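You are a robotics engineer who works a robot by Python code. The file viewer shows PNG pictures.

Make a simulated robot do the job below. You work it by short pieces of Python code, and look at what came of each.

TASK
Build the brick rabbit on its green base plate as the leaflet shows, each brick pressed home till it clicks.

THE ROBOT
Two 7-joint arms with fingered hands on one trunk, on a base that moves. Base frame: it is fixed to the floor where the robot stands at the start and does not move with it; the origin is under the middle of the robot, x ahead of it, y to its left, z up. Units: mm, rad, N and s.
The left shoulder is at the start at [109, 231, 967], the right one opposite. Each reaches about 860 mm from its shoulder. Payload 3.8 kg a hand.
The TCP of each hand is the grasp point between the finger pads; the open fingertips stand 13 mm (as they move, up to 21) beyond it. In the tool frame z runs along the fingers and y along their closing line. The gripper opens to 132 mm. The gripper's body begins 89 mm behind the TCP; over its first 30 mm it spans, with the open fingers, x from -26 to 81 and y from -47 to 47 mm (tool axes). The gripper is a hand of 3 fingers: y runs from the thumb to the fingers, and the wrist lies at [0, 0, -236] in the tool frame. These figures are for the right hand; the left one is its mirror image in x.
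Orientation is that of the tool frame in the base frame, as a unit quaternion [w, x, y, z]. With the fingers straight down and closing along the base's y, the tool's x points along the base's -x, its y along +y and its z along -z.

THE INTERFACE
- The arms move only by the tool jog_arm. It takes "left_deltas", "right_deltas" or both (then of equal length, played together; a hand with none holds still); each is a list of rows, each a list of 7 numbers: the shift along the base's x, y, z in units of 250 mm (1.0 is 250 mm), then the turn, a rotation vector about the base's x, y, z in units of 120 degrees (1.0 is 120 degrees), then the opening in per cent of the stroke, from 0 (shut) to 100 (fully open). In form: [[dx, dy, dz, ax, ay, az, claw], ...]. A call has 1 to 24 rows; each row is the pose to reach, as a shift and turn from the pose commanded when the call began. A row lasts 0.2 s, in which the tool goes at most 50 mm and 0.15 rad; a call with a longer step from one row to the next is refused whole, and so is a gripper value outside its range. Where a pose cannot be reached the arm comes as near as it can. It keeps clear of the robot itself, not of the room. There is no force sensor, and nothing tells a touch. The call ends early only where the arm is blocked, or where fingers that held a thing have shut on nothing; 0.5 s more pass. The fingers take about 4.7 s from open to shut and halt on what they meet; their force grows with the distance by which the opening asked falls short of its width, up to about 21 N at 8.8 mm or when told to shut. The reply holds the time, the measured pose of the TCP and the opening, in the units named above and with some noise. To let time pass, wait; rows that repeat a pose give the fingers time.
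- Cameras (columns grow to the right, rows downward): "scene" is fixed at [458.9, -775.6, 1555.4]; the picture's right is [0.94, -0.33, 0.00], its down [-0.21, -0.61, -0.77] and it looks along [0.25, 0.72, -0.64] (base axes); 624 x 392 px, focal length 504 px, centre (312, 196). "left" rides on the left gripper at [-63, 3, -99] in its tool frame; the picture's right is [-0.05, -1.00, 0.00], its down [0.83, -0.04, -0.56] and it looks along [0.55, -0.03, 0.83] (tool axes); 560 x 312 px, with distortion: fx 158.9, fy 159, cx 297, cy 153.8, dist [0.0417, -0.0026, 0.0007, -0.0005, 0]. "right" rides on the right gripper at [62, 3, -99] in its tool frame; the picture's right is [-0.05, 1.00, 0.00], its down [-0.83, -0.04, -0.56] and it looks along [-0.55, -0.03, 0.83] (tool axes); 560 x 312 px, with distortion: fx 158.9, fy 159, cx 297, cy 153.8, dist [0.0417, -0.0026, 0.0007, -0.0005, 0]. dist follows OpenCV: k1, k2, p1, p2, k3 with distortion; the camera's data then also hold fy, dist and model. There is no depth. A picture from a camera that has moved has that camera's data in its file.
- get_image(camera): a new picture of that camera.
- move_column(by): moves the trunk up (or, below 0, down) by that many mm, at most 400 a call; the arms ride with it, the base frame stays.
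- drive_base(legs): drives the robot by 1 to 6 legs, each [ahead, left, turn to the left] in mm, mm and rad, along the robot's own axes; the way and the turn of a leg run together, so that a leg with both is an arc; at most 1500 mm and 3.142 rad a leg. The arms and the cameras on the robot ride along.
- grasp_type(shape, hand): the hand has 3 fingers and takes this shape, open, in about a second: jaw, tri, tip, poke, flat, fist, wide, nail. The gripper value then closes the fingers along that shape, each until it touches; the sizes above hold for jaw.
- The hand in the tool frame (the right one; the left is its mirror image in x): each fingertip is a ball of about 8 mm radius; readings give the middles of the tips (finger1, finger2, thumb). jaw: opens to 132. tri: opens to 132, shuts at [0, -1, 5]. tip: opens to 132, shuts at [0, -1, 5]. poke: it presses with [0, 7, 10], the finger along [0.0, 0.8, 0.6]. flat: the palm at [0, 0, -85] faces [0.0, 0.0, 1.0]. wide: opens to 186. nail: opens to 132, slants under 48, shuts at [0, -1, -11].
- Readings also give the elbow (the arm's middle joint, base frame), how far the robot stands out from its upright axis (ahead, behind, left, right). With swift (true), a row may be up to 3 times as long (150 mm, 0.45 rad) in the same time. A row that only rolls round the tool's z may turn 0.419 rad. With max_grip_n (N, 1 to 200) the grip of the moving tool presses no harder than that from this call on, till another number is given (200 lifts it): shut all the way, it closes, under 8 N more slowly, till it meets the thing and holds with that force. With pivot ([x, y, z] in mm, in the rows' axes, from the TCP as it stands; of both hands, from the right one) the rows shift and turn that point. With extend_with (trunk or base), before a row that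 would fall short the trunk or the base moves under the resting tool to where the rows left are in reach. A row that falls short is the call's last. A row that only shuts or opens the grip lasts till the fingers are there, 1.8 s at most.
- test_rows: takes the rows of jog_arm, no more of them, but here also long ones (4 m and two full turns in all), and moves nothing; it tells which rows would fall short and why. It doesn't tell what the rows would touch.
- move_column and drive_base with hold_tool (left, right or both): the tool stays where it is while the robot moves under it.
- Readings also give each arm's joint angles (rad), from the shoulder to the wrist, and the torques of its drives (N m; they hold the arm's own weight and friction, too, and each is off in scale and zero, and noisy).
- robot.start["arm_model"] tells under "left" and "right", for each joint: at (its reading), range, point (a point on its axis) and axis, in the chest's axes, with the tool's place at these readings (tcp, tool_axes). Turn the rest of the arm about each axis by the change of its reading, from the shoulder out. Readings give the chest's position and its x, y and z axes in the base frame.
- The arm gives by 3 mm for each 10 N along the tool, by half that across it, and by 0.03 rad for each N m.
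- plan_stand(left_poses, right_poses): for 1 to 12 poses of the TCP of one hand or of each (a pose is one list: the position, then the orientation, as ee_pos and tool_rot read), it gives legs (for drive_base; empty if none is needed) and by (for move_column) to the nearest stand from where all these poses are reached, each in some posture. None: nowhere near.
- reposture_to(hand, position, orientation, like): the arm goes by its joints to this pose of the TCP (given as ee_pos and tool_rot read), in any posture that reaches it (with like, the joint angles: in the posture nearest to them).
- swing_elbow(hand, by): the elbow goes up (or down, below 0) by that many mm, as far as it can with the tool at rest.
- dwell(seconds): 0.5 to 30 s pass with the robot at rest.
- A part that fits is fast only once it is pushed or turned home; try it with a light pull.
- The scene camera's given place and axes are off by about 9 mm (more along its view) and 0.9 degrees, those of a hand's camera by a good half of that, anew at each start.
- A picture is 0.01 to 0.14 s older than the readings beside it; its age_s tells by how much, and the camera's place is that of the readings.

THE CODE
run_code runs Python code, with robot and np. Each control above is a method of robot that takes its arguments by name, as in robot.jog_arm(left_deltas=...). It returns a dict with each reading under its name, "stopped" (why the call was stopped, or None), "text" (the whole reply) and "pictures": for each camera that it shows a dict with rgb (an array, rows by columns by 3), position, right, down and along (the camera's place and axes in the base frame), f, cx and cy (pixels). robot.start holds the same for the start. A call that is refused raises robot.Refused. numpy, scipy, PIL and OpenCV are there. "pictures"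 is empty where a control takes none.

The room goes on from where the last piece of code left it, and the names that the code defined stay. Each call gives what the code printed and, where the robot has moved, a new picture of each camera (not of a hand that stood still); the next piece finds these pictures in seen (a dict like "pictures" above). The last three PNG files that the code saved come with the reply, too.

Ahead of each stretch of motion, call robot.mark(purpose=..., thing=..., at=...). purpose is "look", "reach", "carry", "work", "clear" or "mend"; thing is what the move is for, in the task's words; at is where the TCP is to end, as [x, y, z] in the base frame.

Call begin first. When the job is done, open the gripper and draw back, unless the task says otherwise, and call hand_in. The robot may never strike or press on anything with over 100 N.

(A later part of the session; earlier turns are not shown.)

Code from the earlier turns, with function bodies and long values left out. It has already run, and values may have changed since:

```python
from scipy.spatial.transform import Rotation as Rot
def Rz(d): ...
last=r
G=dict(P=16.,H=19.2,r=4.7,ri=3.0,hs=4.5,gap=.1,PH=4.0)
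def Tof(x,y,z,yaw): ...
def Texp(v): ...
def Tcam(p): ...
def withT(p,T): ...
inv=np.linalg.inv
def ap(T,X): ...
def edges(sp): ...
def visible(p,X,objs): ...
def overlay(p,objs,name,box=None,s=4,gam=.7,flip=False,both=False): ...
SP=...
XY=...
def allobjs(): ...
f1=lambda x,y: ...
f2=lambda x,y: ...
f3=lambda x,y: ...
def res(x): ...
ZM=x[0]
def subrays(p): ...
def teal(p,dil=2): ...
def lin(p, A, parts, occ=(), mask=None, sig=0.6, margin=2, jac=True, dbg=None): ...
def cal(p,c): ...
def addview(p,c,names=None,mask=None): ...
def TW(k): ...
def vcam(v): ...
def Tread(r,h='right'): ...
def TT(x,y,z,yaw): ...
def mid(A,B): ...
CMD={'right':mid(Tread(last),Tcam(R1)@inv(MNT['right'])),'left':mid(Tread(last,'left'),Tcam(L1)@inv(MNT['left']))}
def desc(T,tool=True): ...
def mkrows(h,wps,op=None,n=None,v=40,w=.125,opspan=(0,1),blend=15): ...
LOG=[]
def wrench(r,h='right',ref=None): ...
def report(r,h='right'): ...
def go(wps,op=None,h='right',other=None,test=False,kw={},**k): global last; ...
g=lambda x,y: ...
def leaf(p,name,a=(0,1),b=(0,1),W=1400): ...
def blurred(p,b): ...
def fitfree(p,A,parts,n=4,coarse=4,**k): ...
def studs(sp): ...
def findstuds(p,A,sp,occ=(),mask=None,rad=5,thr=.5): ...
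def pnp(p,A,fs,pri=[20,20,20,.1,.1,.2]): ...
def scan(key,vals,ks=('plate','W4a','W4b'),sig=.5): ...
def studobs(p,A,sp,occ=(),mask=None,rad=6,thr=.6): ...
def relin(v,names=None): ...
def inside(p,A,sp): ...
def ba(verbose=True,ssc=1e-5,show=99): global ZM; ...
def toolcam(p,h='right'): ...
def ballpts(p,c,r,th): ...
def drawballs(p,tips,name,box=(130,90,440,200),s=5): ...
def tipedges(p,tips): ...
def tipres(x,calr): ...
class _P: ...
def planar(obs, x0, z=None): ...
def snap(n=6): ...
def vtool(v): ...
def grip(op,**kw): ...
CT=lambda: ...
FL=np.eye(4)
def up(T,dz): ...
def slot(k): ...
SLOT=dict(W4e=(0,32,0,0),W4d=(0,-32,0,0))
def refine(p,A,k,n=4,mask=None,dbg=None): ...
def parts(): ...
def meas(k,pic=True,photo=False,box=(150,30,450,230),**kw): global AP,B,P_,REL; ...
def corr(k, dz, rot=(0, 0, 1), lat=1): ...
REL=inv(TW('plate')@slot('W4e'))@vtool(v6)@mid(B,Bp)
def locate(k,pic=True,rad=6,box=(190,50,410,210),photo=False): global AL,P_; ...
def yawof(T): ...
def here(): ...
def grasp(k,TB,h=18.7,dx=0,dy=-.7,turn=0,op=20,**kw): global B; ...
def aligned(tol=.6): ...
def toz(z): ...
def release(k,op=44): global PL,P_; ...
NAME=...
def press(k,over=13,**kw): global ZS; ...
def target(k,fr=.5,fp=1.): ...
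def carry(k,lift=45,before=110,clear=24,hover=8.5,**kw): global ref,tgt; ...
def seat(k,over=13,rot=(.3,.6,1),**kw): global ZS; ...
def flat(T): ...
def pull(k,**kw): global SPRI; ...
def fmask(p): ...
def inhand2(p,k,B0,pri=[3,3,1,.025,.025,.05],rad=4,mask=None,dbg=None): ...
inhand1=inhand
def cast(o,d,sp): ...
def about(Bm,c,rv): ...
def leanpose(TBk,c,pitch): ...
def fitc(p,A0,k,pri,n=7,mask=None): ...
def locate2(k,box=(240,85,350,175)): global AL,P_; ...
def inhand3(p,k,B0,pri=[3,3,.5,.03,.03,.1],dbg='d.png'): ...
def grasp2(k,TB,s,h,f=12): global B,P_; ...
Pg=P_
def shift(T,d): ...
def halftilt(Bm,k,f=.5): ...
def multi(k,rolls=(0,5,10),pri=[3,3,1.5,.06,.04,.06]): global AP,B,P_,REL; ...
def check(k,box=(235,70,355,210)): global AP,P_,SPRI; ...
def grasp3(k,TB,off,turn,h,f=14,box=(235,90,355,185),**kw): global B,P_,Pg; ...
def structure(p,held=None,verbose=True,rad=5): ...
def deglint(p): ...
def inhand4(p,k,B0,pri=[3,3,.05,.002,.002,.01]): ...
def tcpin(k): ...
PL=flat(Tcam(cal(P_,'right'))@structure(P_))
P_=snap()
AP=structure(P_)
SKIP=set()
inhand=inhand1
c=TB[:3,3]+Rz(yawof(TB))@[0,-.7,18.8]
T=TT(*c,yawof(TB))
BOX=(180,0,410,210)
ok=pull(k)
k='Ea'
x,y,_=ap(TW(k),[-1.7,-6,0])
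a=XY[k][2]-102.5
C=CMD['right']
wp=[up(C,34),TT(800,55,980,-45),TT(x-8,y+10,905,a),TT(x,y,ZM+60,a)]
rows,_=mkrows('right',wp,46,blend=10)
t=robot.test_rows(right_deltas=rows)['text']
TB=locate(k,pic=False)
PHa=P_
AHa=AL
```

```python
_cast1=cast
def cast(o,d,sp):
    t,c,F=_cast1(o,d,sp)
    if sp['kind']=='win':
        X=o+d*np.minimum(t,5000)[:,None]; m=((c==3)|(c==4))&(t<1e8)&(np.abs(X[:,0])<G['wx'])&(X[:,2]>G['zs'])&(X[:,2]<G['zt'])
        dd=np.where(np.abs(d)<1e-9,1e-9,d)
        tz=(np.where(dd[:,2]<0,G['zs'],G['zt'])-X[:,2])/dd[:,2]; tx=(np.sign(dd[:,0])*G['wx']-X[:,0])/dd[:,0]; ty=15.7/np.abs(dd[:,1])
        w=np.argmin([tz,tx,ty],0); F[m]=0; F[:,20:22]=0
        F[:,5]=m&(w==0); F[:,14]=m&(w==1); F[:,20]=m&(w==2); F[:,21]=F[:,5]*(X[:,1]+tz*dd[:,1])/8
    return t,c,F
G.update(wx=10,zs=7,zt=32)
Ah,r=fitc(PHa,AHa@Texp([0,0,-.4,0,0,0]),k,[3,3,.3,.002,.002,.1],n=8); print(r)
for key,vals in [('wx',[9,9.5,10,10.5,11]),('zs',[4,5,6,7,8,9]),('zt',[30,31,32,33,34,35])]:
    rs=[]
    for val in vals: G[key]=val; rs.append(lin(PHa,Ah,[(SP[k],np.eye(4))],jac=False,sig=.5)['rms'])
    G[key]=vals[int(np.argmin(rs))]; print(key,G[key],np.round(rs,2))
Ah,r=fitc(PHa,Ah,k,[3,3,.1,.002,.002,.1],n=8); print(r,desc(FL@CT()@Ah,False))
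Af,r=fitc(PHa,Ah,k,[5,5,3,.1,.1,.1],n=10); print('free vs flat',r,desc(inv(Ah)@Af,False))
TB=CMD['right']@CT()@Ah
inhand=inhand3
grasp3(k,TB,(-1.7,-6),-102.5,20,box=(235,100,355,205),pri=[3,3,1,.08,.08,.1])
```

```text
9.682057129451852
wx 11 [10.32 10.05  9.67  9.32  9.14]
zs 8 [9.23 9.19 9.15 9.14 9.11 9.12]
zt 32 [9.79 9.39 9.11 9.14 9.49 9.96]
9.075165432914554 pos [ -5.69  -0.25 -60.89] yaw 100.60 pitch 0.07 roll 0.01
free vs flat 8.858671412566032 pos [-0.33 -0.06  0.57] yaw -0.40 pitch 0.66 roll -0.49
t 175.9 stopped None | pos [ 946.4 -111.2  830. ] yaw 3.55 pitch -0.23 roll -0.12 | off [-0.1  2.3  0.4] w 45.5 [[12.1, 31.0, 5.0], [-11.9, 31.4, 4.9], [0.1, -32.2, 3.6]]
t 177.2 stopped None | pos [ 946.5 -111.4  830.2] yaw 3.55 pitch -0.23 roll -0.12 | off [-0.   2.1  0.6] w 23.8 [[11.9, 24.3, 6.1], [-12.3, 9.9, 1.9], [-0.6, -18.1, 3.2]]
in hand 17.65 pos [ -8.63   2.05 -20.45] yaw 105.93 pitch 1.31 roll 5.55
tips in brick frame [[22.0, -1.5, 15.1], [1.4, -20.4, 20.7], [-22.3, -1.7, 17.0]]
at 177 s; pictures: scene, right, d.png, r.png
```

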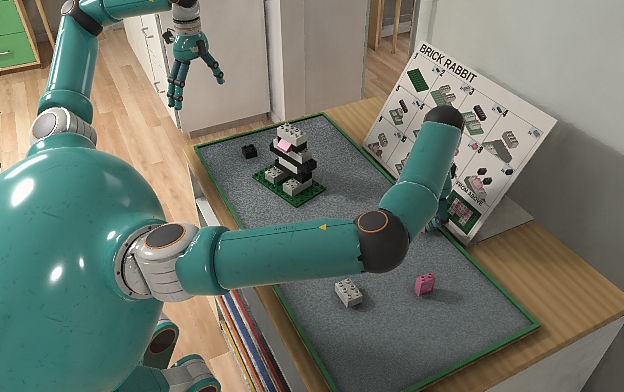

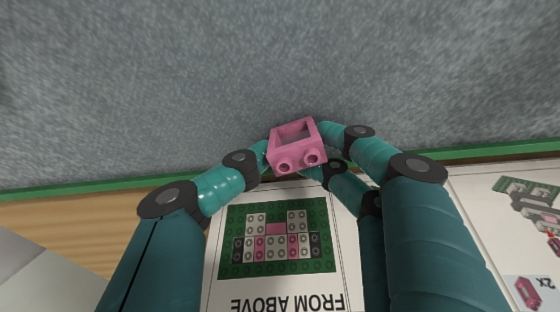

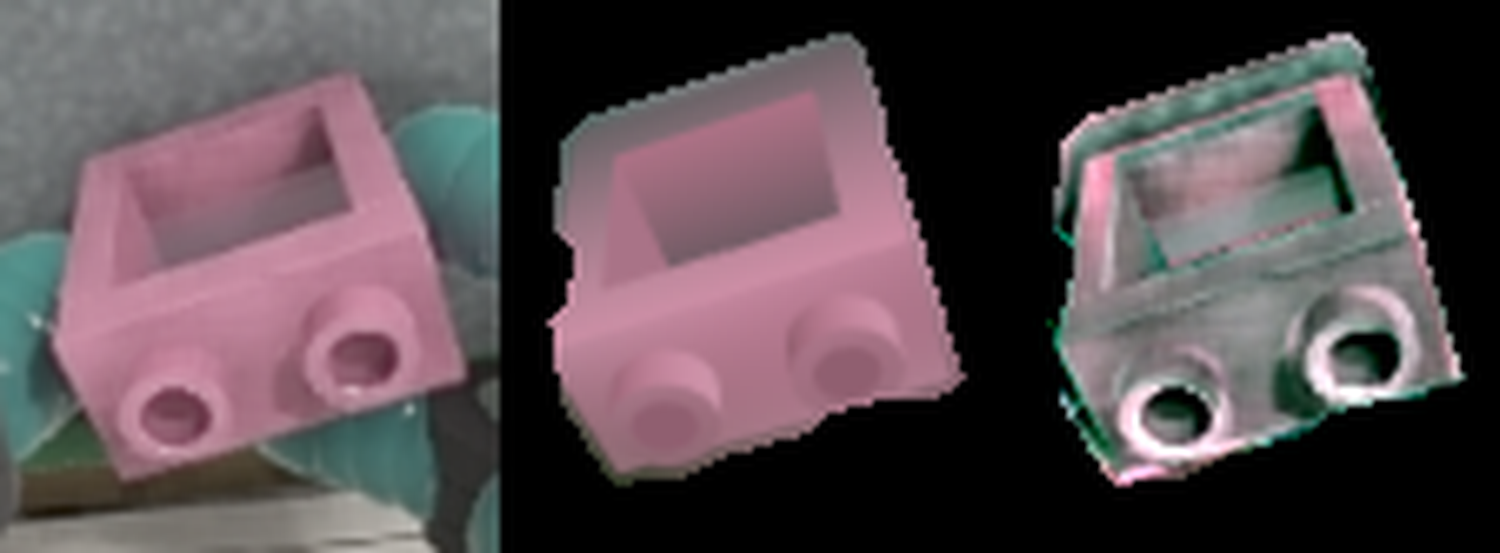

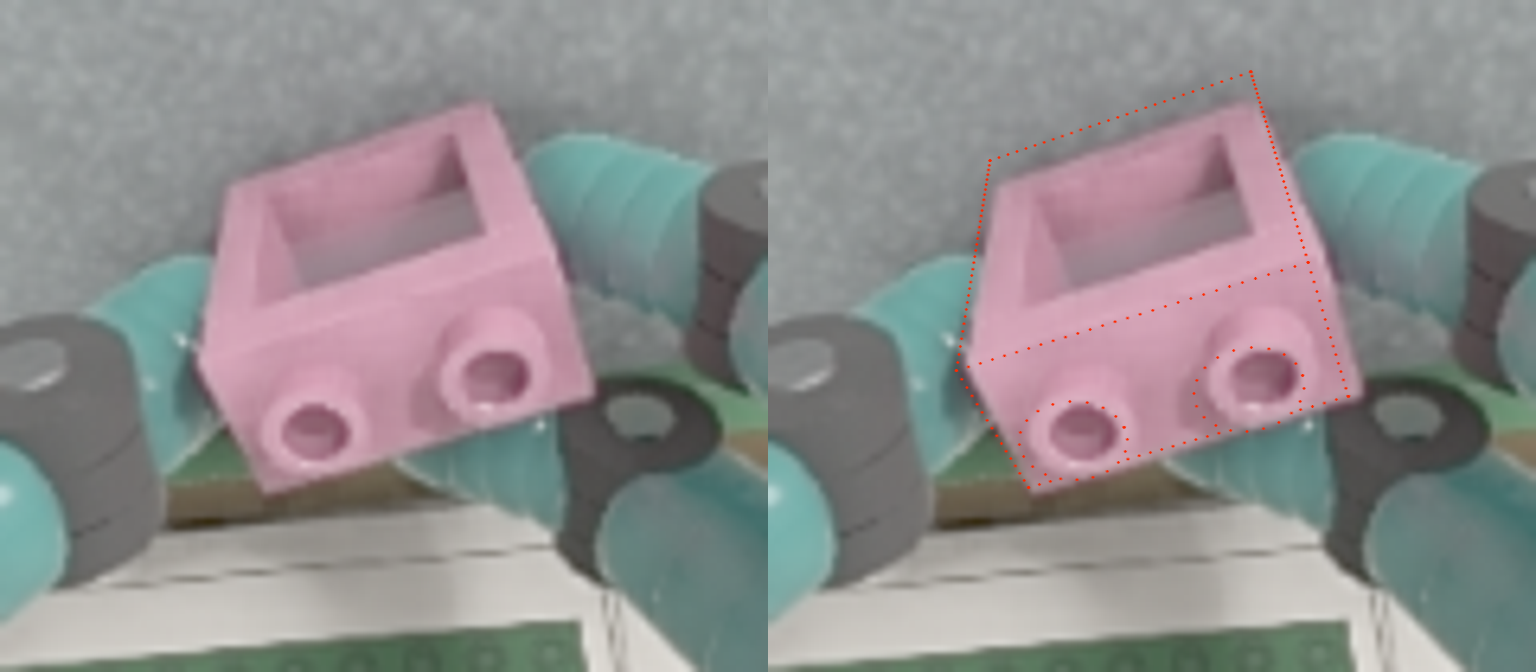

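```python
def earfit(p,k,B0):
    best=None
    for r0,p0_ in [(0,2.5),(-3,2.5),(3,2.5)]:
        A=inv(CT())@about(B0,[0,0,16],[r0,p0_,0]); A0=A
        for rd in (5,2):
            fs=findstuds(p,A,SP[k],rad=rd,thr=.5); A,e=pnp(p,A0,fs,[3,3,.3,.002,.002,.1])
        A,r=fitc(p,A,k,[3,3,2,.08,.08,.1],n=14,mask=fmask(p)); print('  ',r0,round(r,2),desc(FL@CT()@A,False))
        if best is None or r<best[0]: best=(r,A)
    lin(p,best[1],[(SP[k],np.eye(4))],mask=fmask(p),sig=.5,jac=False,dbg='d.png')
    overlay(withT(p,np.eye(4)),[(SP[k],best[1])],'r.png',(235,100,355,205),6.4,both=True,gam=.7)
    return CT()@best[1]
Bnom=FL@Tof(-6.3,2,-19.6,106)
B=earfit(Pg,k,Bnom)
for key,vals in [('wx',[10,10.5,11,11.5]),('zs',[4,5,6,7,8,9]),('zt',[31,32,33,34])]:
    rs=[]
    for val in vals: G[key]=val; rs.append(lin(Pg,inv(CT())@B,[(SP[k],np.eye(4))],mask=fmask(Pg),jac=False,sig=.5)['rms'])
    G[key]=vals[int(np.argmin(rs))]; print(key,G[key],np.round(rs,2))
tgt=target(k,1,1)
robot.mark(purpose='carry',thing=NAME[k],at=tgt[:3,3].round().tolist())
C=CMD['right']; W=up(C,75); W[:3,3]+=[-70,65,0]; W[:3,:3]=Rz(-25)@W[:3,:3]
go([up(C,28),W],blend=8)
P_=snap(); B=earfit(P_,k,Bnom); print('tips in brick frame',ap(inv(B),last['right_fingertips']))
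```

```text
0 10.16 pos [ -5.23   2.55 -19.56] yaw 104.87 pitch 4.21 roll -0.92
   -3 10.15 pos [ -5.04   2.51 -19.8 ] yaw 104.67 pitch 4.27 roll -0.99
   3 10.15 pos [ -5.29   2.59 -19.57] yaw 105.13 pitch 4.13 roll -0.84
wx 11 [11.2  10.6  10.16 10.22]
zs 8 [10.22 10.2  10.19 10.17 10.16 10.17]
zt 32 [11.1  10.16 10.32 11.48]
t 179.0 stopped None | pos [877.  -47.7 905.3] yaw -21.68 pitch 0.23 roll -0.04 | off [0.5 0.8 0.7] w 21.7 [[11.9, 24.3, 6.1], [-12.3, 9.9, 1.9], [-0.6, -18.1, 3.2]]
   0 8.93 pos [ -5.86   2.73 -20.05] yaw 105.15 pitch 3.59 roll -0.21
   -3 8.83 pos [ -5.86   2.69 -20.04] yaw 104.90 pitch 3.67 roll -0.23
   3 8.88 pos [ -5.82   2.71 -20.07] yaw 104.89 pitch 3.62 roll -0.27
tips in brick frame [[ 21.5     0.221  15.344]
 [  1.135 -19.474  18.168]
 [-22.783  -0.957  15.407]]
at 179 s; pictures: scene, right, d.png, r.png
```

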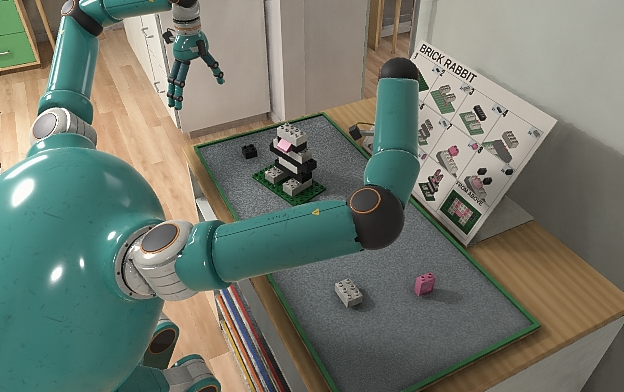

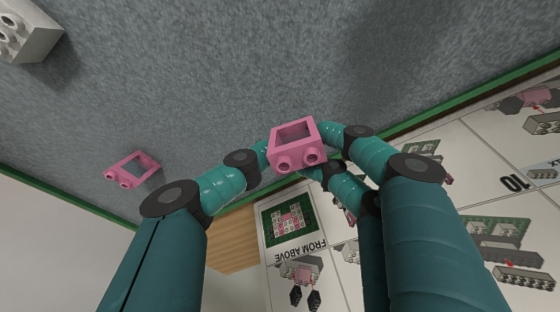

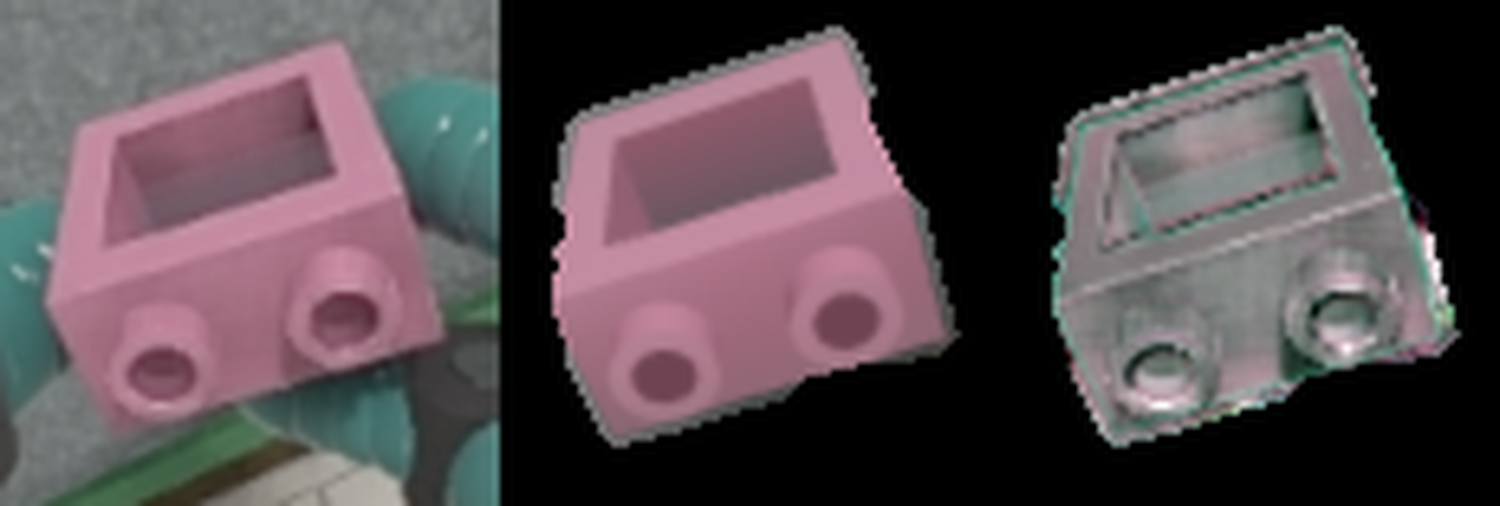

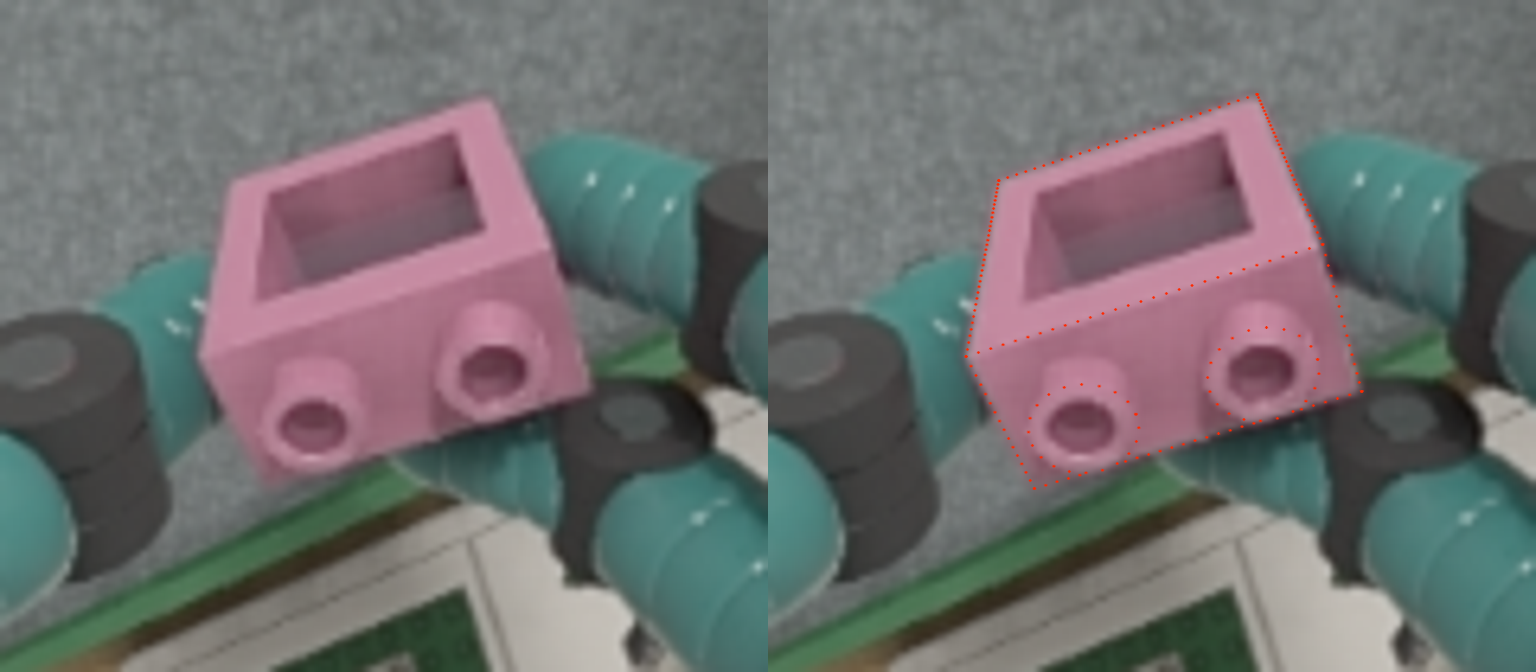

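```python
tgt=target(k,1,1); print(tgt, CMD['right'][:3,3])
from scipy.spatial.transform import Slerp
def partial(T0,T1,f):
    T=T1.copy(); T[:3,:3]=Slerp([0,1],Rot.from_matrix([T0[:3,:3],T1[:3,:3]]))(f).as_matrix(); return T
print(ap(inv(PL),CMD['right'][:3,3]), ap(inv(PL),tgt[:3,3]))
wp=[partial(CMD['right'],shift(tgt,[25,-100,30]),.6), shift(tgt,[0,0,24]), shift(tgt,[0,0,9])]
go(wp,blend=8,test=True)
print(SP[k], SLOT)
```

```text
[[ -0.167   0.984   0.057 721.833]
 [  0.986   0.165   0.03  155.585]
 [  0.02    0.061  -0.998 970.263]
 [  0.      0.      0.      1.   ]] [876.523 -48.467 904.612]
[  66.872 -230.851   94.862] [ 10.622  18.952 160.513]
11 every row is in reach
right fingertips at the last pose, as now bent (base frame): [[744.0, 172.0, 975.0], [733.0, 146.0, 978.0], [704.0, 153.0, 975.0]]
{'kind': 'win', 'nl': 2, 'nw': 1} {'W4e': (0, 32, 0, 0), 'W4d': (0, -32, 0, 0), 'K6': (16, 0, 1, 90), 'W4c': (16, 0, 2, 90), 'K8': (16, 0, 3, 90), 'W6': (16, 0, 4, 90), 'S': (0, 0, 5, 0), 'K2a': (16, 24, 5, 0), 'K2b': (16, -24, 5, 0), 'W4b': (16, 0, 6, -90), 'Ea': (16, 24, 7, 0), 'Eb': (16, -24, 7, 0)}
at 179 s; pictures: scene
```

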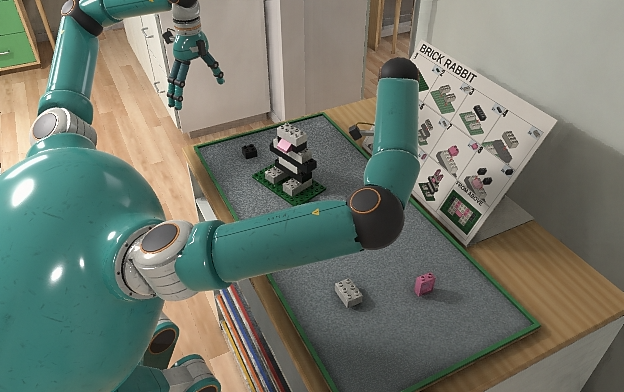

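```python
robot.mark(purpose='carry',thing=NAME[k],at=tgt[:3,3].round().tolist())
go(wp,blend=8); ref=last
inhand=inhand4; SPR=[3,3,.05,.002,.002,.01]
meas(k,box=BOX,pri=SPR)
```

```text
t 181.7 stopped None | pos [721.4 157.  979.1] yaw -80.22 pitch 1.43 roll 3.30 | off [-0.4  1.4 -0.2] w 21.0 [[12.0, 23.5, 6.3], [-11.7, 7.4, 1.9], [-0.2, -19.0, 4.5]]
in hand 2 0.143 pos [ -5.92   0.9  -19.93] yaw 104.49 pitch 3.65 roll -0.26
plate 0.105 pos [718.77 134.45 809.3 ] yaw 24.50 pitch 0.00 roll 0.06 {'plate': (16, [-0.04, -0.04]), 'W4e': (2, [0.03, -0.0]), 'K8': (2, [0.21, -0.0]), 'W6': (2, [-0.09, 0.06])}
REL pos [-0.71  0.89  9.11] yaw -0.26 pitch 0.14 roll 0.25
at 182 s; pictures: scene, right, r.png
```

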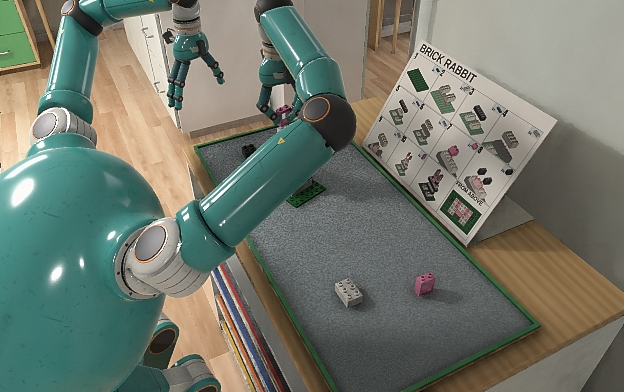

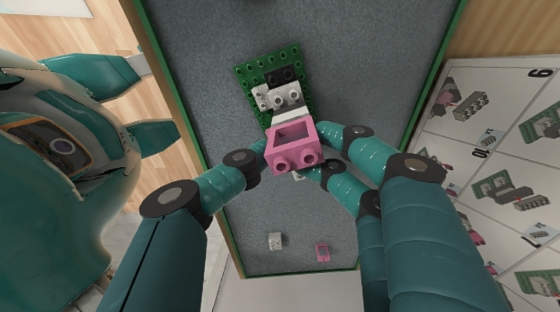

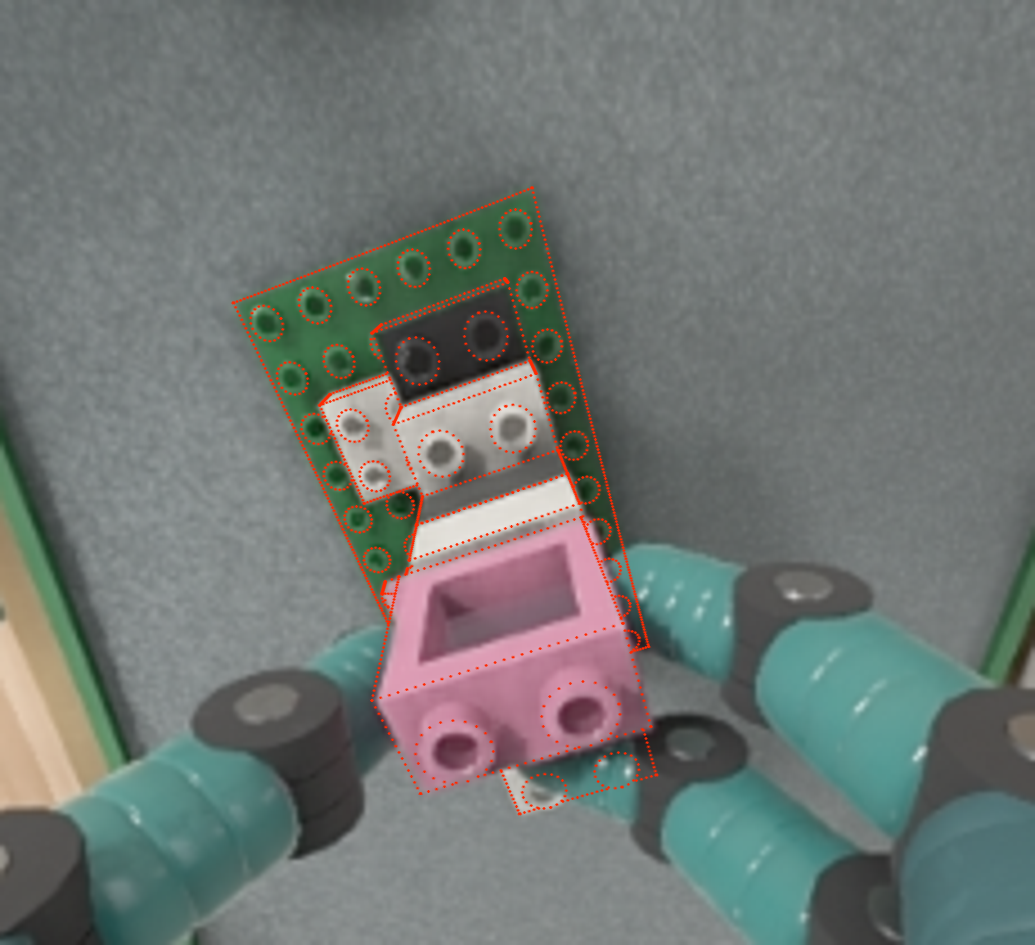

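```python
B2=earfit(P_,k,B); print('photo REL',desc(inv(AP@slot(k))@inv(CT())@B2,False))
ZS=CMD['right'][2,3]-REL[2,3]; print(ZS)
```

```text
0 14.49 pos [ -5.77   2.17 -20.77] yaw 104.28 pitch 1.94 roll 0.20
   -3 14.52 pos [ -5.78   2.23 -20.78] yaw 104.48 pitch 1.84 roll 0.19
   3 14.51 pos [ -5.77   2.16 -20.78] yaw 104.35 pitch 1.95 roll 0.20
photo REL pos [0.52 0.44 8.34] yaw -0.49 pitch -1.57 roll 0.72
970.1517709332895
at 182 s; pictures: d.png, r.png
```

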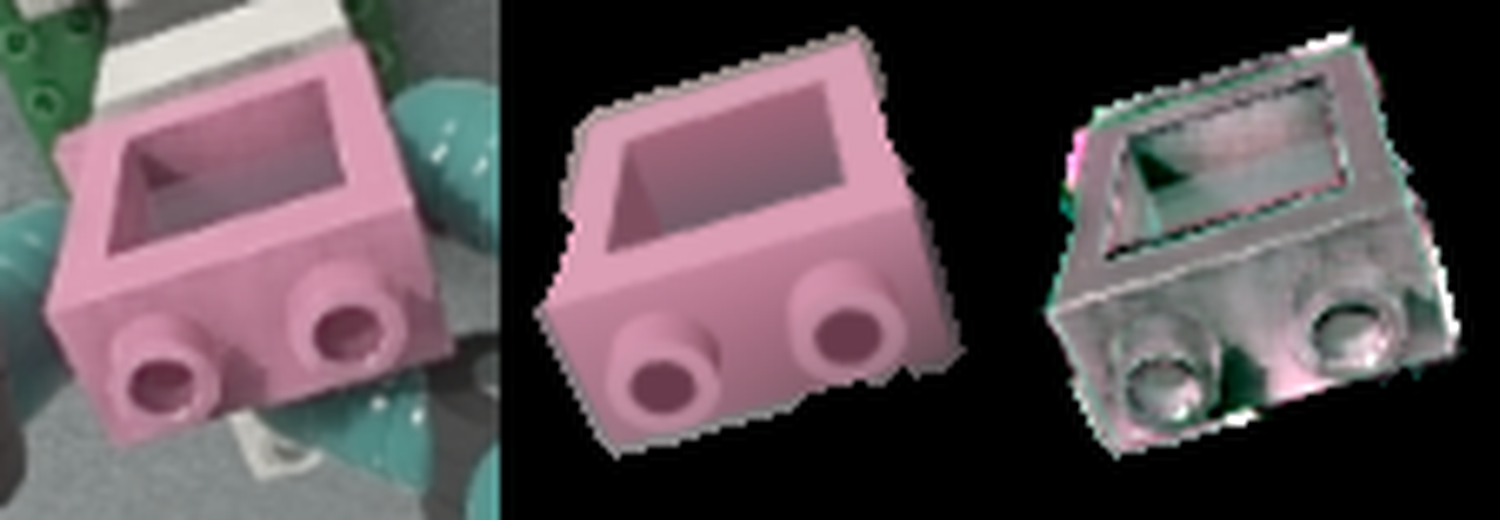

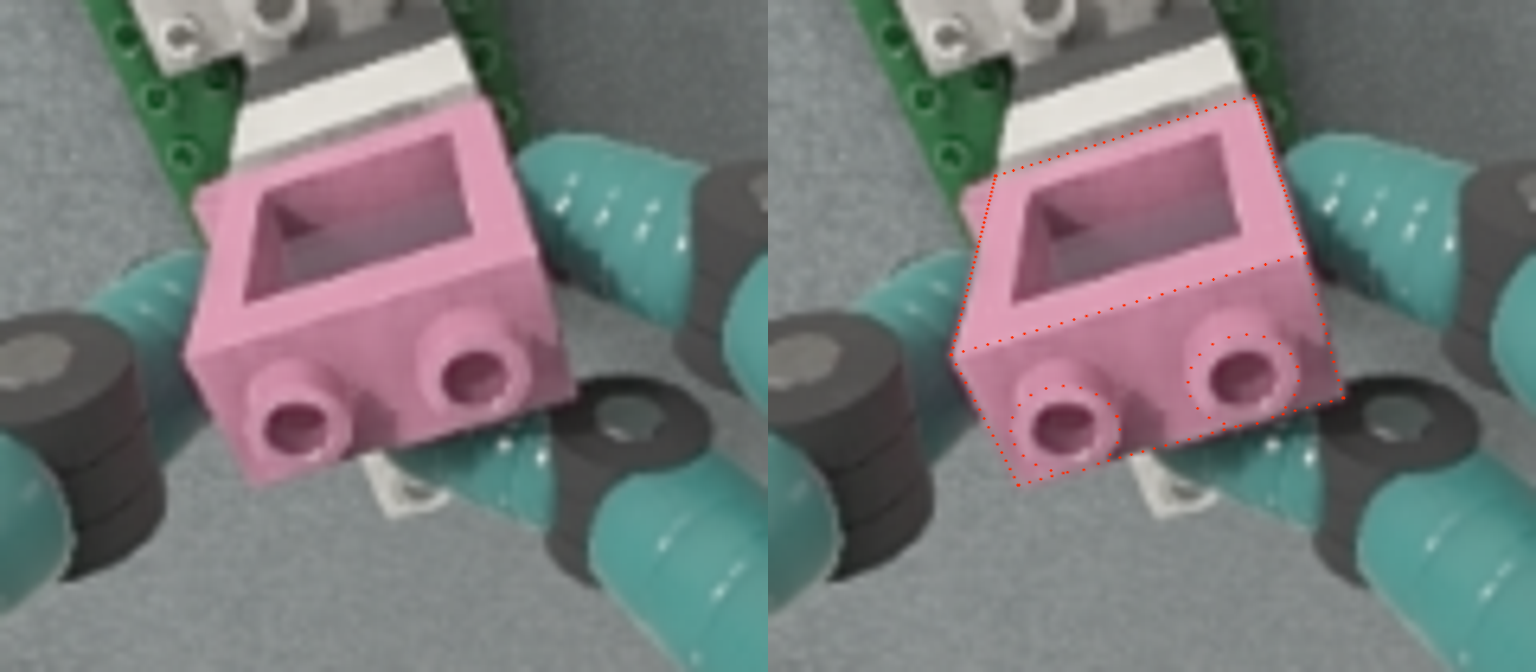

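```python
print([l[0]['right_fingertips'] for l in LOG[-3:]])
B=mid(B,B2); REL=inv(AP@slot(k))@inv(CT())@B; print(desc(REL,False))
ZS=CMD['right'][2,3]-REL[2,3]
go(corr(k,4.6-REL[2,3]),n=2); meas(k,box=BOX,pri=SPR); print(wrench(last,ref=ref))
```

```text
[[[11.9, 24.3, 6.1], [-12.3, 9.9, 1.9], [-0.6, -18.1, 3.2]], [[11.9, 24.3, 6.1], [-12.3, 9.9, 1.9], [-0.6, -18.1, 3.2]], [[12.0, 23.5, 6.3], [-11.7, 7.4, 1.9], [-0.2, -19.0, 4.5]]]
pos [-0.1   0.67  8.73] yaw -0.37 pitch -0.71 roll 0.49
t 182.4 stopped None | pos [722.7 155.9 977.1] yaw -80.15 pitch 1.35 roll 3.21 | off [0.5 0.9 2. ] w 21.0 [[12.0, 23.5, 6.3], [-11.7, 7.4, 1.9], [-0.2, -19.0, 4.5]]
in hand 2 0.045 pos [ -5.97   1.45 -20.35] yaw 104.38 pitch 2.79 roll -0.03
plate 0.11 pos [719.37 134.21 810.52] yaw 24.62 pitch -0.05 roll -0.02 {'plate': (17, [0.01, -0.03]), 'W4e': (2, [-0.09, 0.16]), 'K8': (2, [0.05, -0.11]), 'W6': (2, [-0.01, 0.02]), 'W4b': (1, [-0.1, 0.13])}
REL pos [0.61 0.   5.51] yaw -0.38 pitch -0.66 roll 0.49
[ 0.667 -0.362  1.269  0.131  0.207  0.033]
at 182 s; pictures: scene, r.png
```

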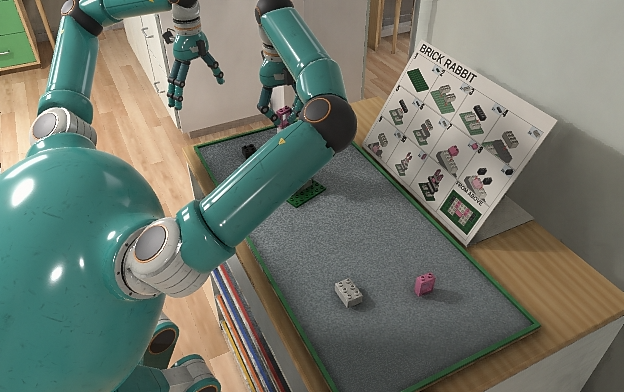

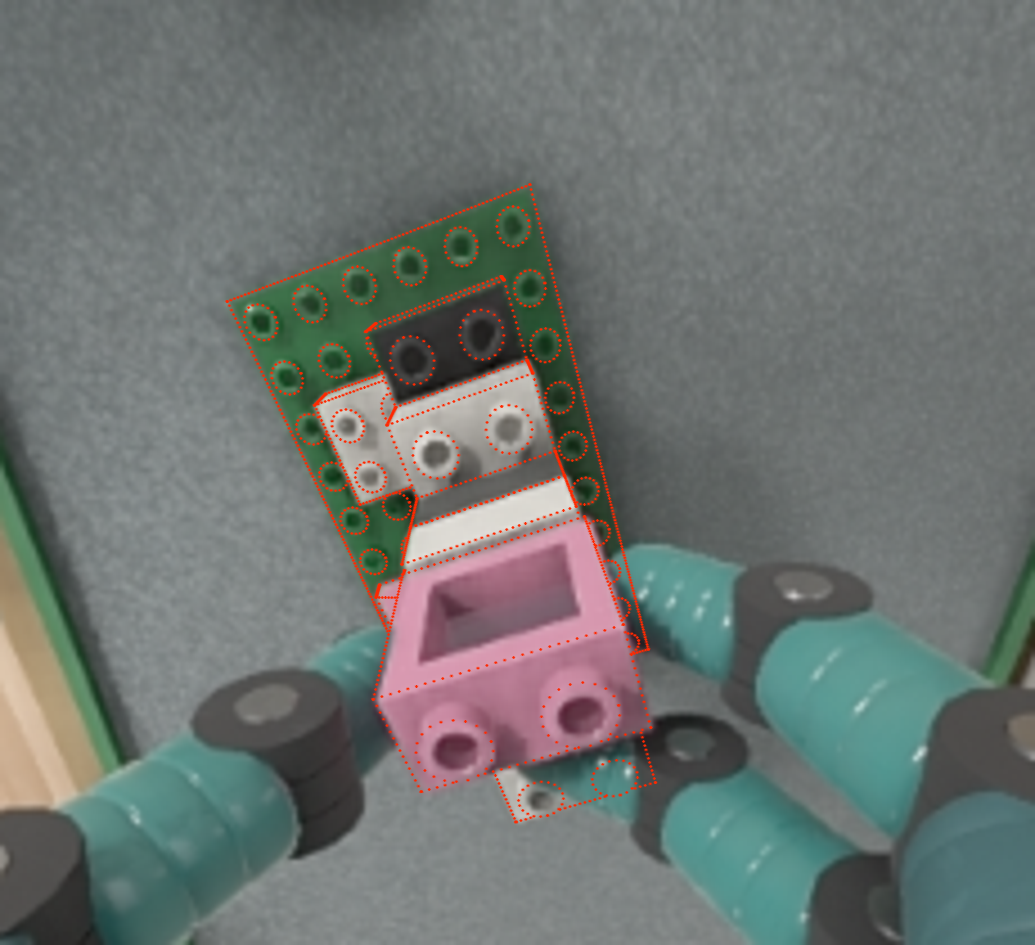

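```python
B=mid(B,B2); REL=inv(AP@slot(k))@inv(CT())@B; print(desc(REL,False))
go(corr(k,2.7-REL[2,3],rot=(0,.6,1)),n=1); meas(k,box=BOX,pri=SPR); print(wrench(last,ref=ref))
```

```text
pos [ 0.94 -0.18  5.32] yaw -0.43 pitch -1.09 roll 0.61
t 183.0 stopped None | pos [721.  156.2 974.3] yaw -79.75 pitch 0.87 roll 3.01 | off [-0.6  1.3  1.7] w 21.2 [[12.0, 23.5, 6.3], [-11.7, 7.4, 1.9], [-0.2, -19.0, 4.5]]
in hand 2 0.028 pos [ -5.61   1.9  -20.56] yaw 104.26 pitch 2.36 roll 0.08
plate 0.106 pos [718.99 133.91 810.16] yaw 24.59 pitch 0.03 roll -0.06 {'plate': (17, [-0.0, -0.04]), 'W4e': (2, [-0.02, 0.05]), 'K8': (2, [-0.01, -0.13]), 'W6': (2, [-0.11, -0.03]), 'W4b': (1, [0.24, 0.39])}
REL pos [-0.64 -0.42  3.38] yaw -0.03 pitch -0.83 roll 0.27
[-0.893 -1.025 -0.528  0.099  0.096  0.021]
at 183 s; pictures: scene, r.png
```

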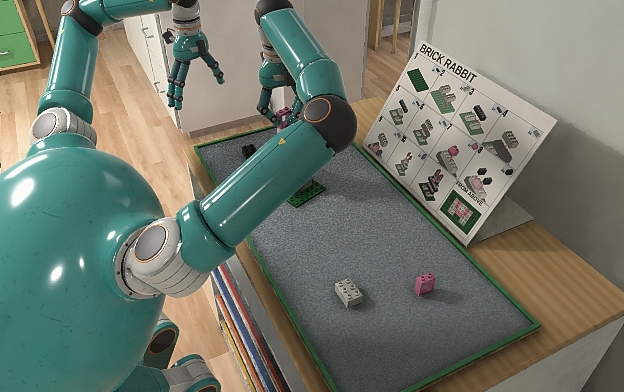

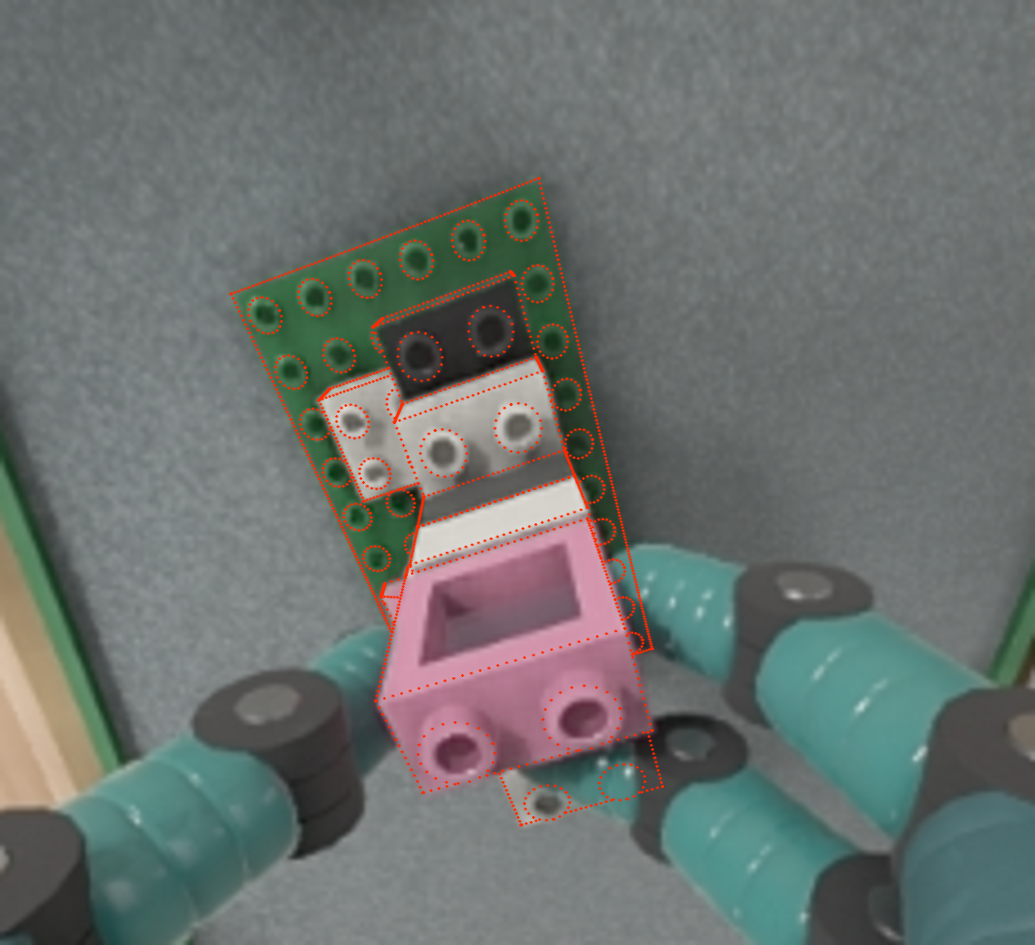

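```python
robot.mark(purpose='work',thing='press home the '+NAME[k],at=tgt[:3,3].round().tolist())
go(corr(k,-3.0,rot=(0,.5,0),lat=.6),n=2); meas(k,box=BOX,pri=SPR); print(wrench(last,ref=ref), CMD['right'][2,3], ZS)
```

```text
t 183.8 stopped None | pos [720.8 156.4 970.7] yaw -79.84 pitch 0.91 roll 2.52 | off [-1.1  1.1  1.1] w 21.6 [[12.0, 23.5, 6.3], [-11.7, 7.4, 1.9], [-0.2, -19.0, 4.5]]
in hand 2 0.1 pos [ -6.5    1.58 -20.55] yaw 104.25 pitch 2.37 roll 0.08
plate 0.075 pos [718.38 133.74 809.62] yaw 24.50 pitch 0.00 roll -0.02 {'plate': (17, [0.02, 0.02]), 'W4e': (2, [0.08, 0.02]), 'K8': (2, [0.14, -0.04]), 'W6': (2, [-0.09, 0.01]), 'W4b': (1, [0.01, 0.03])}
REL pos [-0.46  1.41  1.2 ] yaw -0.08 pitch -0.34 roll 0.38
[ 0.305  0.504 -2.365 -0.085  0.21   0.072] 969.5974523349416 970.5362176308155
at 184 s; pictures: scene, r.png
```

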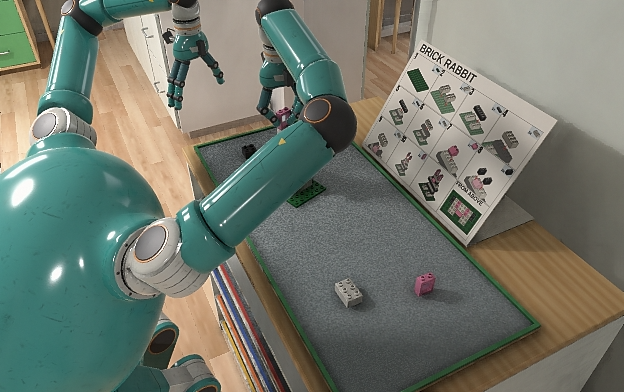

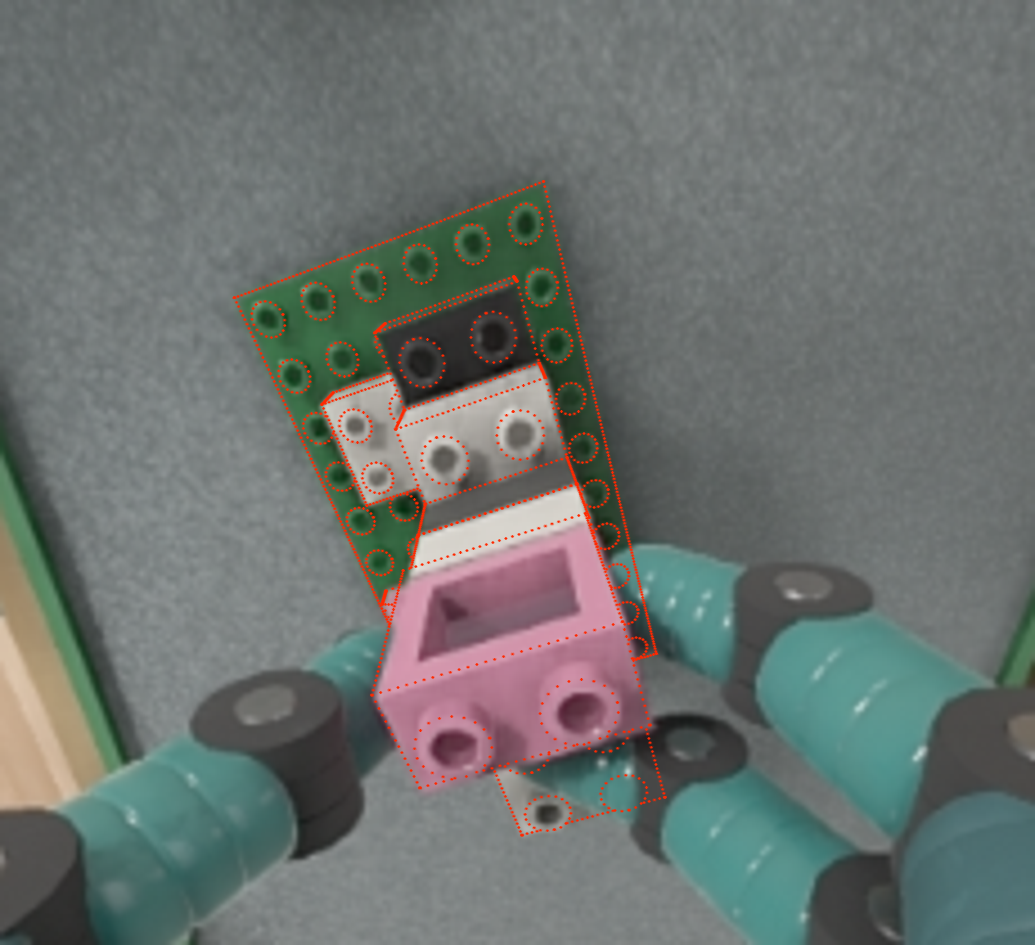

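```python
go(shift(CMD['right'],[.3,-1.4,-3.5]),n=2); meas(k,box=BOX,pri=SPR); print(wrench(last,ref=ref), CMD['right'][2,3], ZS)
```

```text
t 184.6 stopped None | pos [722.  155.8 969.8] yaw -79.75 pitch 1.16 roll 2.46 | off [-0.8  1.6  3.7] w 20.8 [[12.0, 23.5, 6.3], [-11.7, 7.4, 1.9], [-0.2, -19.0, 4.5]]
in hand 2 0.158 pos [ -4.87   2.06 -20.55] yaw 104.39 pitch 2.38 roll 0.09
plate 0.095 pos [719.11 134.14 809.57] yaw 24.46 pitch 0.06 roll 0.03 {'plate': (17, [-0.06, -0.0]), 'W4e': (2, [0.1, 0.0]), 'K8': (2, [0.25, 0.05]), 'W6': (2, [-0.08, -0.04]), 'W4b': (1, [0.04, 0.08])}
REL pos [-0.21 -1.68 -0.38] yaw 0.16 pitch -0.34 roll 0.55
[ 1.833 -0.813 -4.107 -0.088  0.182  0.076] 966.0974523349416 970.5362176308155
at 185 s; pictures: scene, r.png
```

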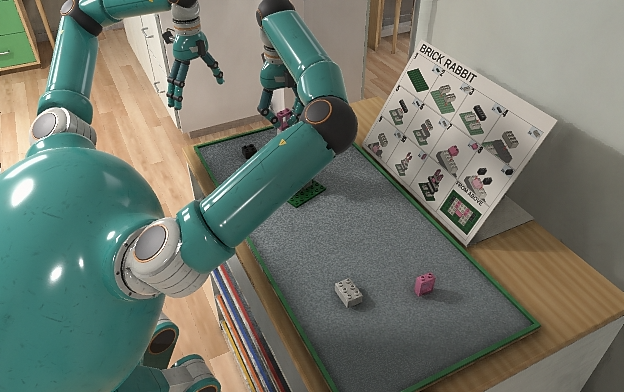

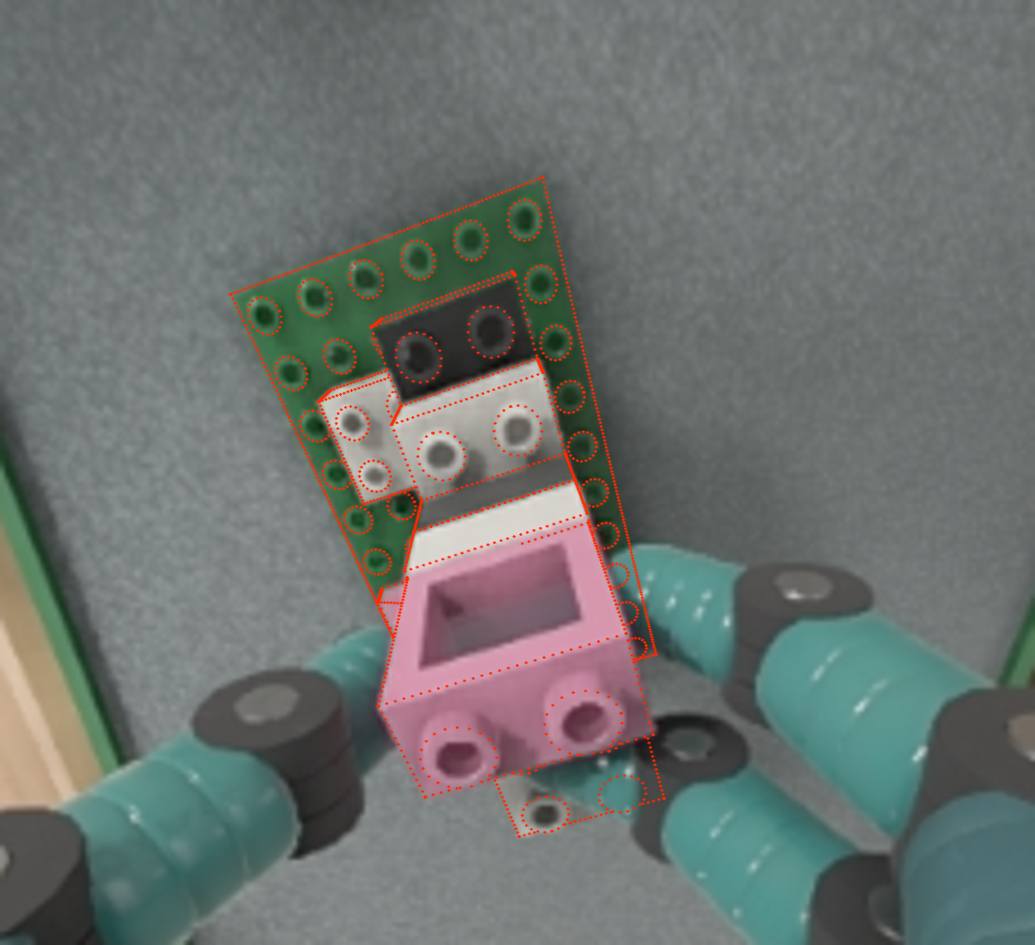

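```python
go(shift(CMD['right'],[0,.5,-5]),n=2); meas(k,pic=False,pri=SPR); print(wrench(last,ref=ref), CMD['right'][2,3], ZS)
SKIP.add(k); check(k,(235,80,355,200))
```

```text
t 185.5 stopped None | pos [720.6 155.8 969. ] yaw -79.58 pitch 1.47 roll 2.66 | off [-2.   1.2  7.9] w 21.9 [[12.1, 22.2, 5.1], [-11.7, 7.4, 1.9], [-0.2, -17.9, 3.0]]
in hand 2 0.331 pos [ -4.93   2.4  -20.56] yaw 104.59 pitch 2.39 roll 0.09
plate 0.121 pos [718.61 133.79 809.75] yaw 24.60 pitch 0.04 roll -0.07 {'plate': (17, [0.03, -0.02]), 'W4e': (2, [-0.12, -0.04]), 'K8': (2, [0.14, -0.21]), 'W6': (2, [-0.2, -0.01]), 'W4b': (1, [0.45, 0.2])}
REL pos [-0.4  -1.05 -1.81] yaw 0.29 pitch -0.65 roll 0.85
[ -0.635  -3.003 -11.096   0.137   0.023   0.096] 961.0974523349416 970.5362176308155
plate 0.13 pos [718.59 133.77 809.82] yaw 24.59 pitch 0.07 roll -0.10 {'plate': (17, [0.03, -0.03]), 'W4e': (2, [-0.11, -0.05]), 'K8': (2, [0.11, -0.17]), 'W6': (2, [-0.21, 0.04]), 'W4b': (1, [0.44, 0.22]), 'Ea': (2, [-0.85, 1.05])}
structure rose 0.01
at 185 s; pictures: scene, a.png
```

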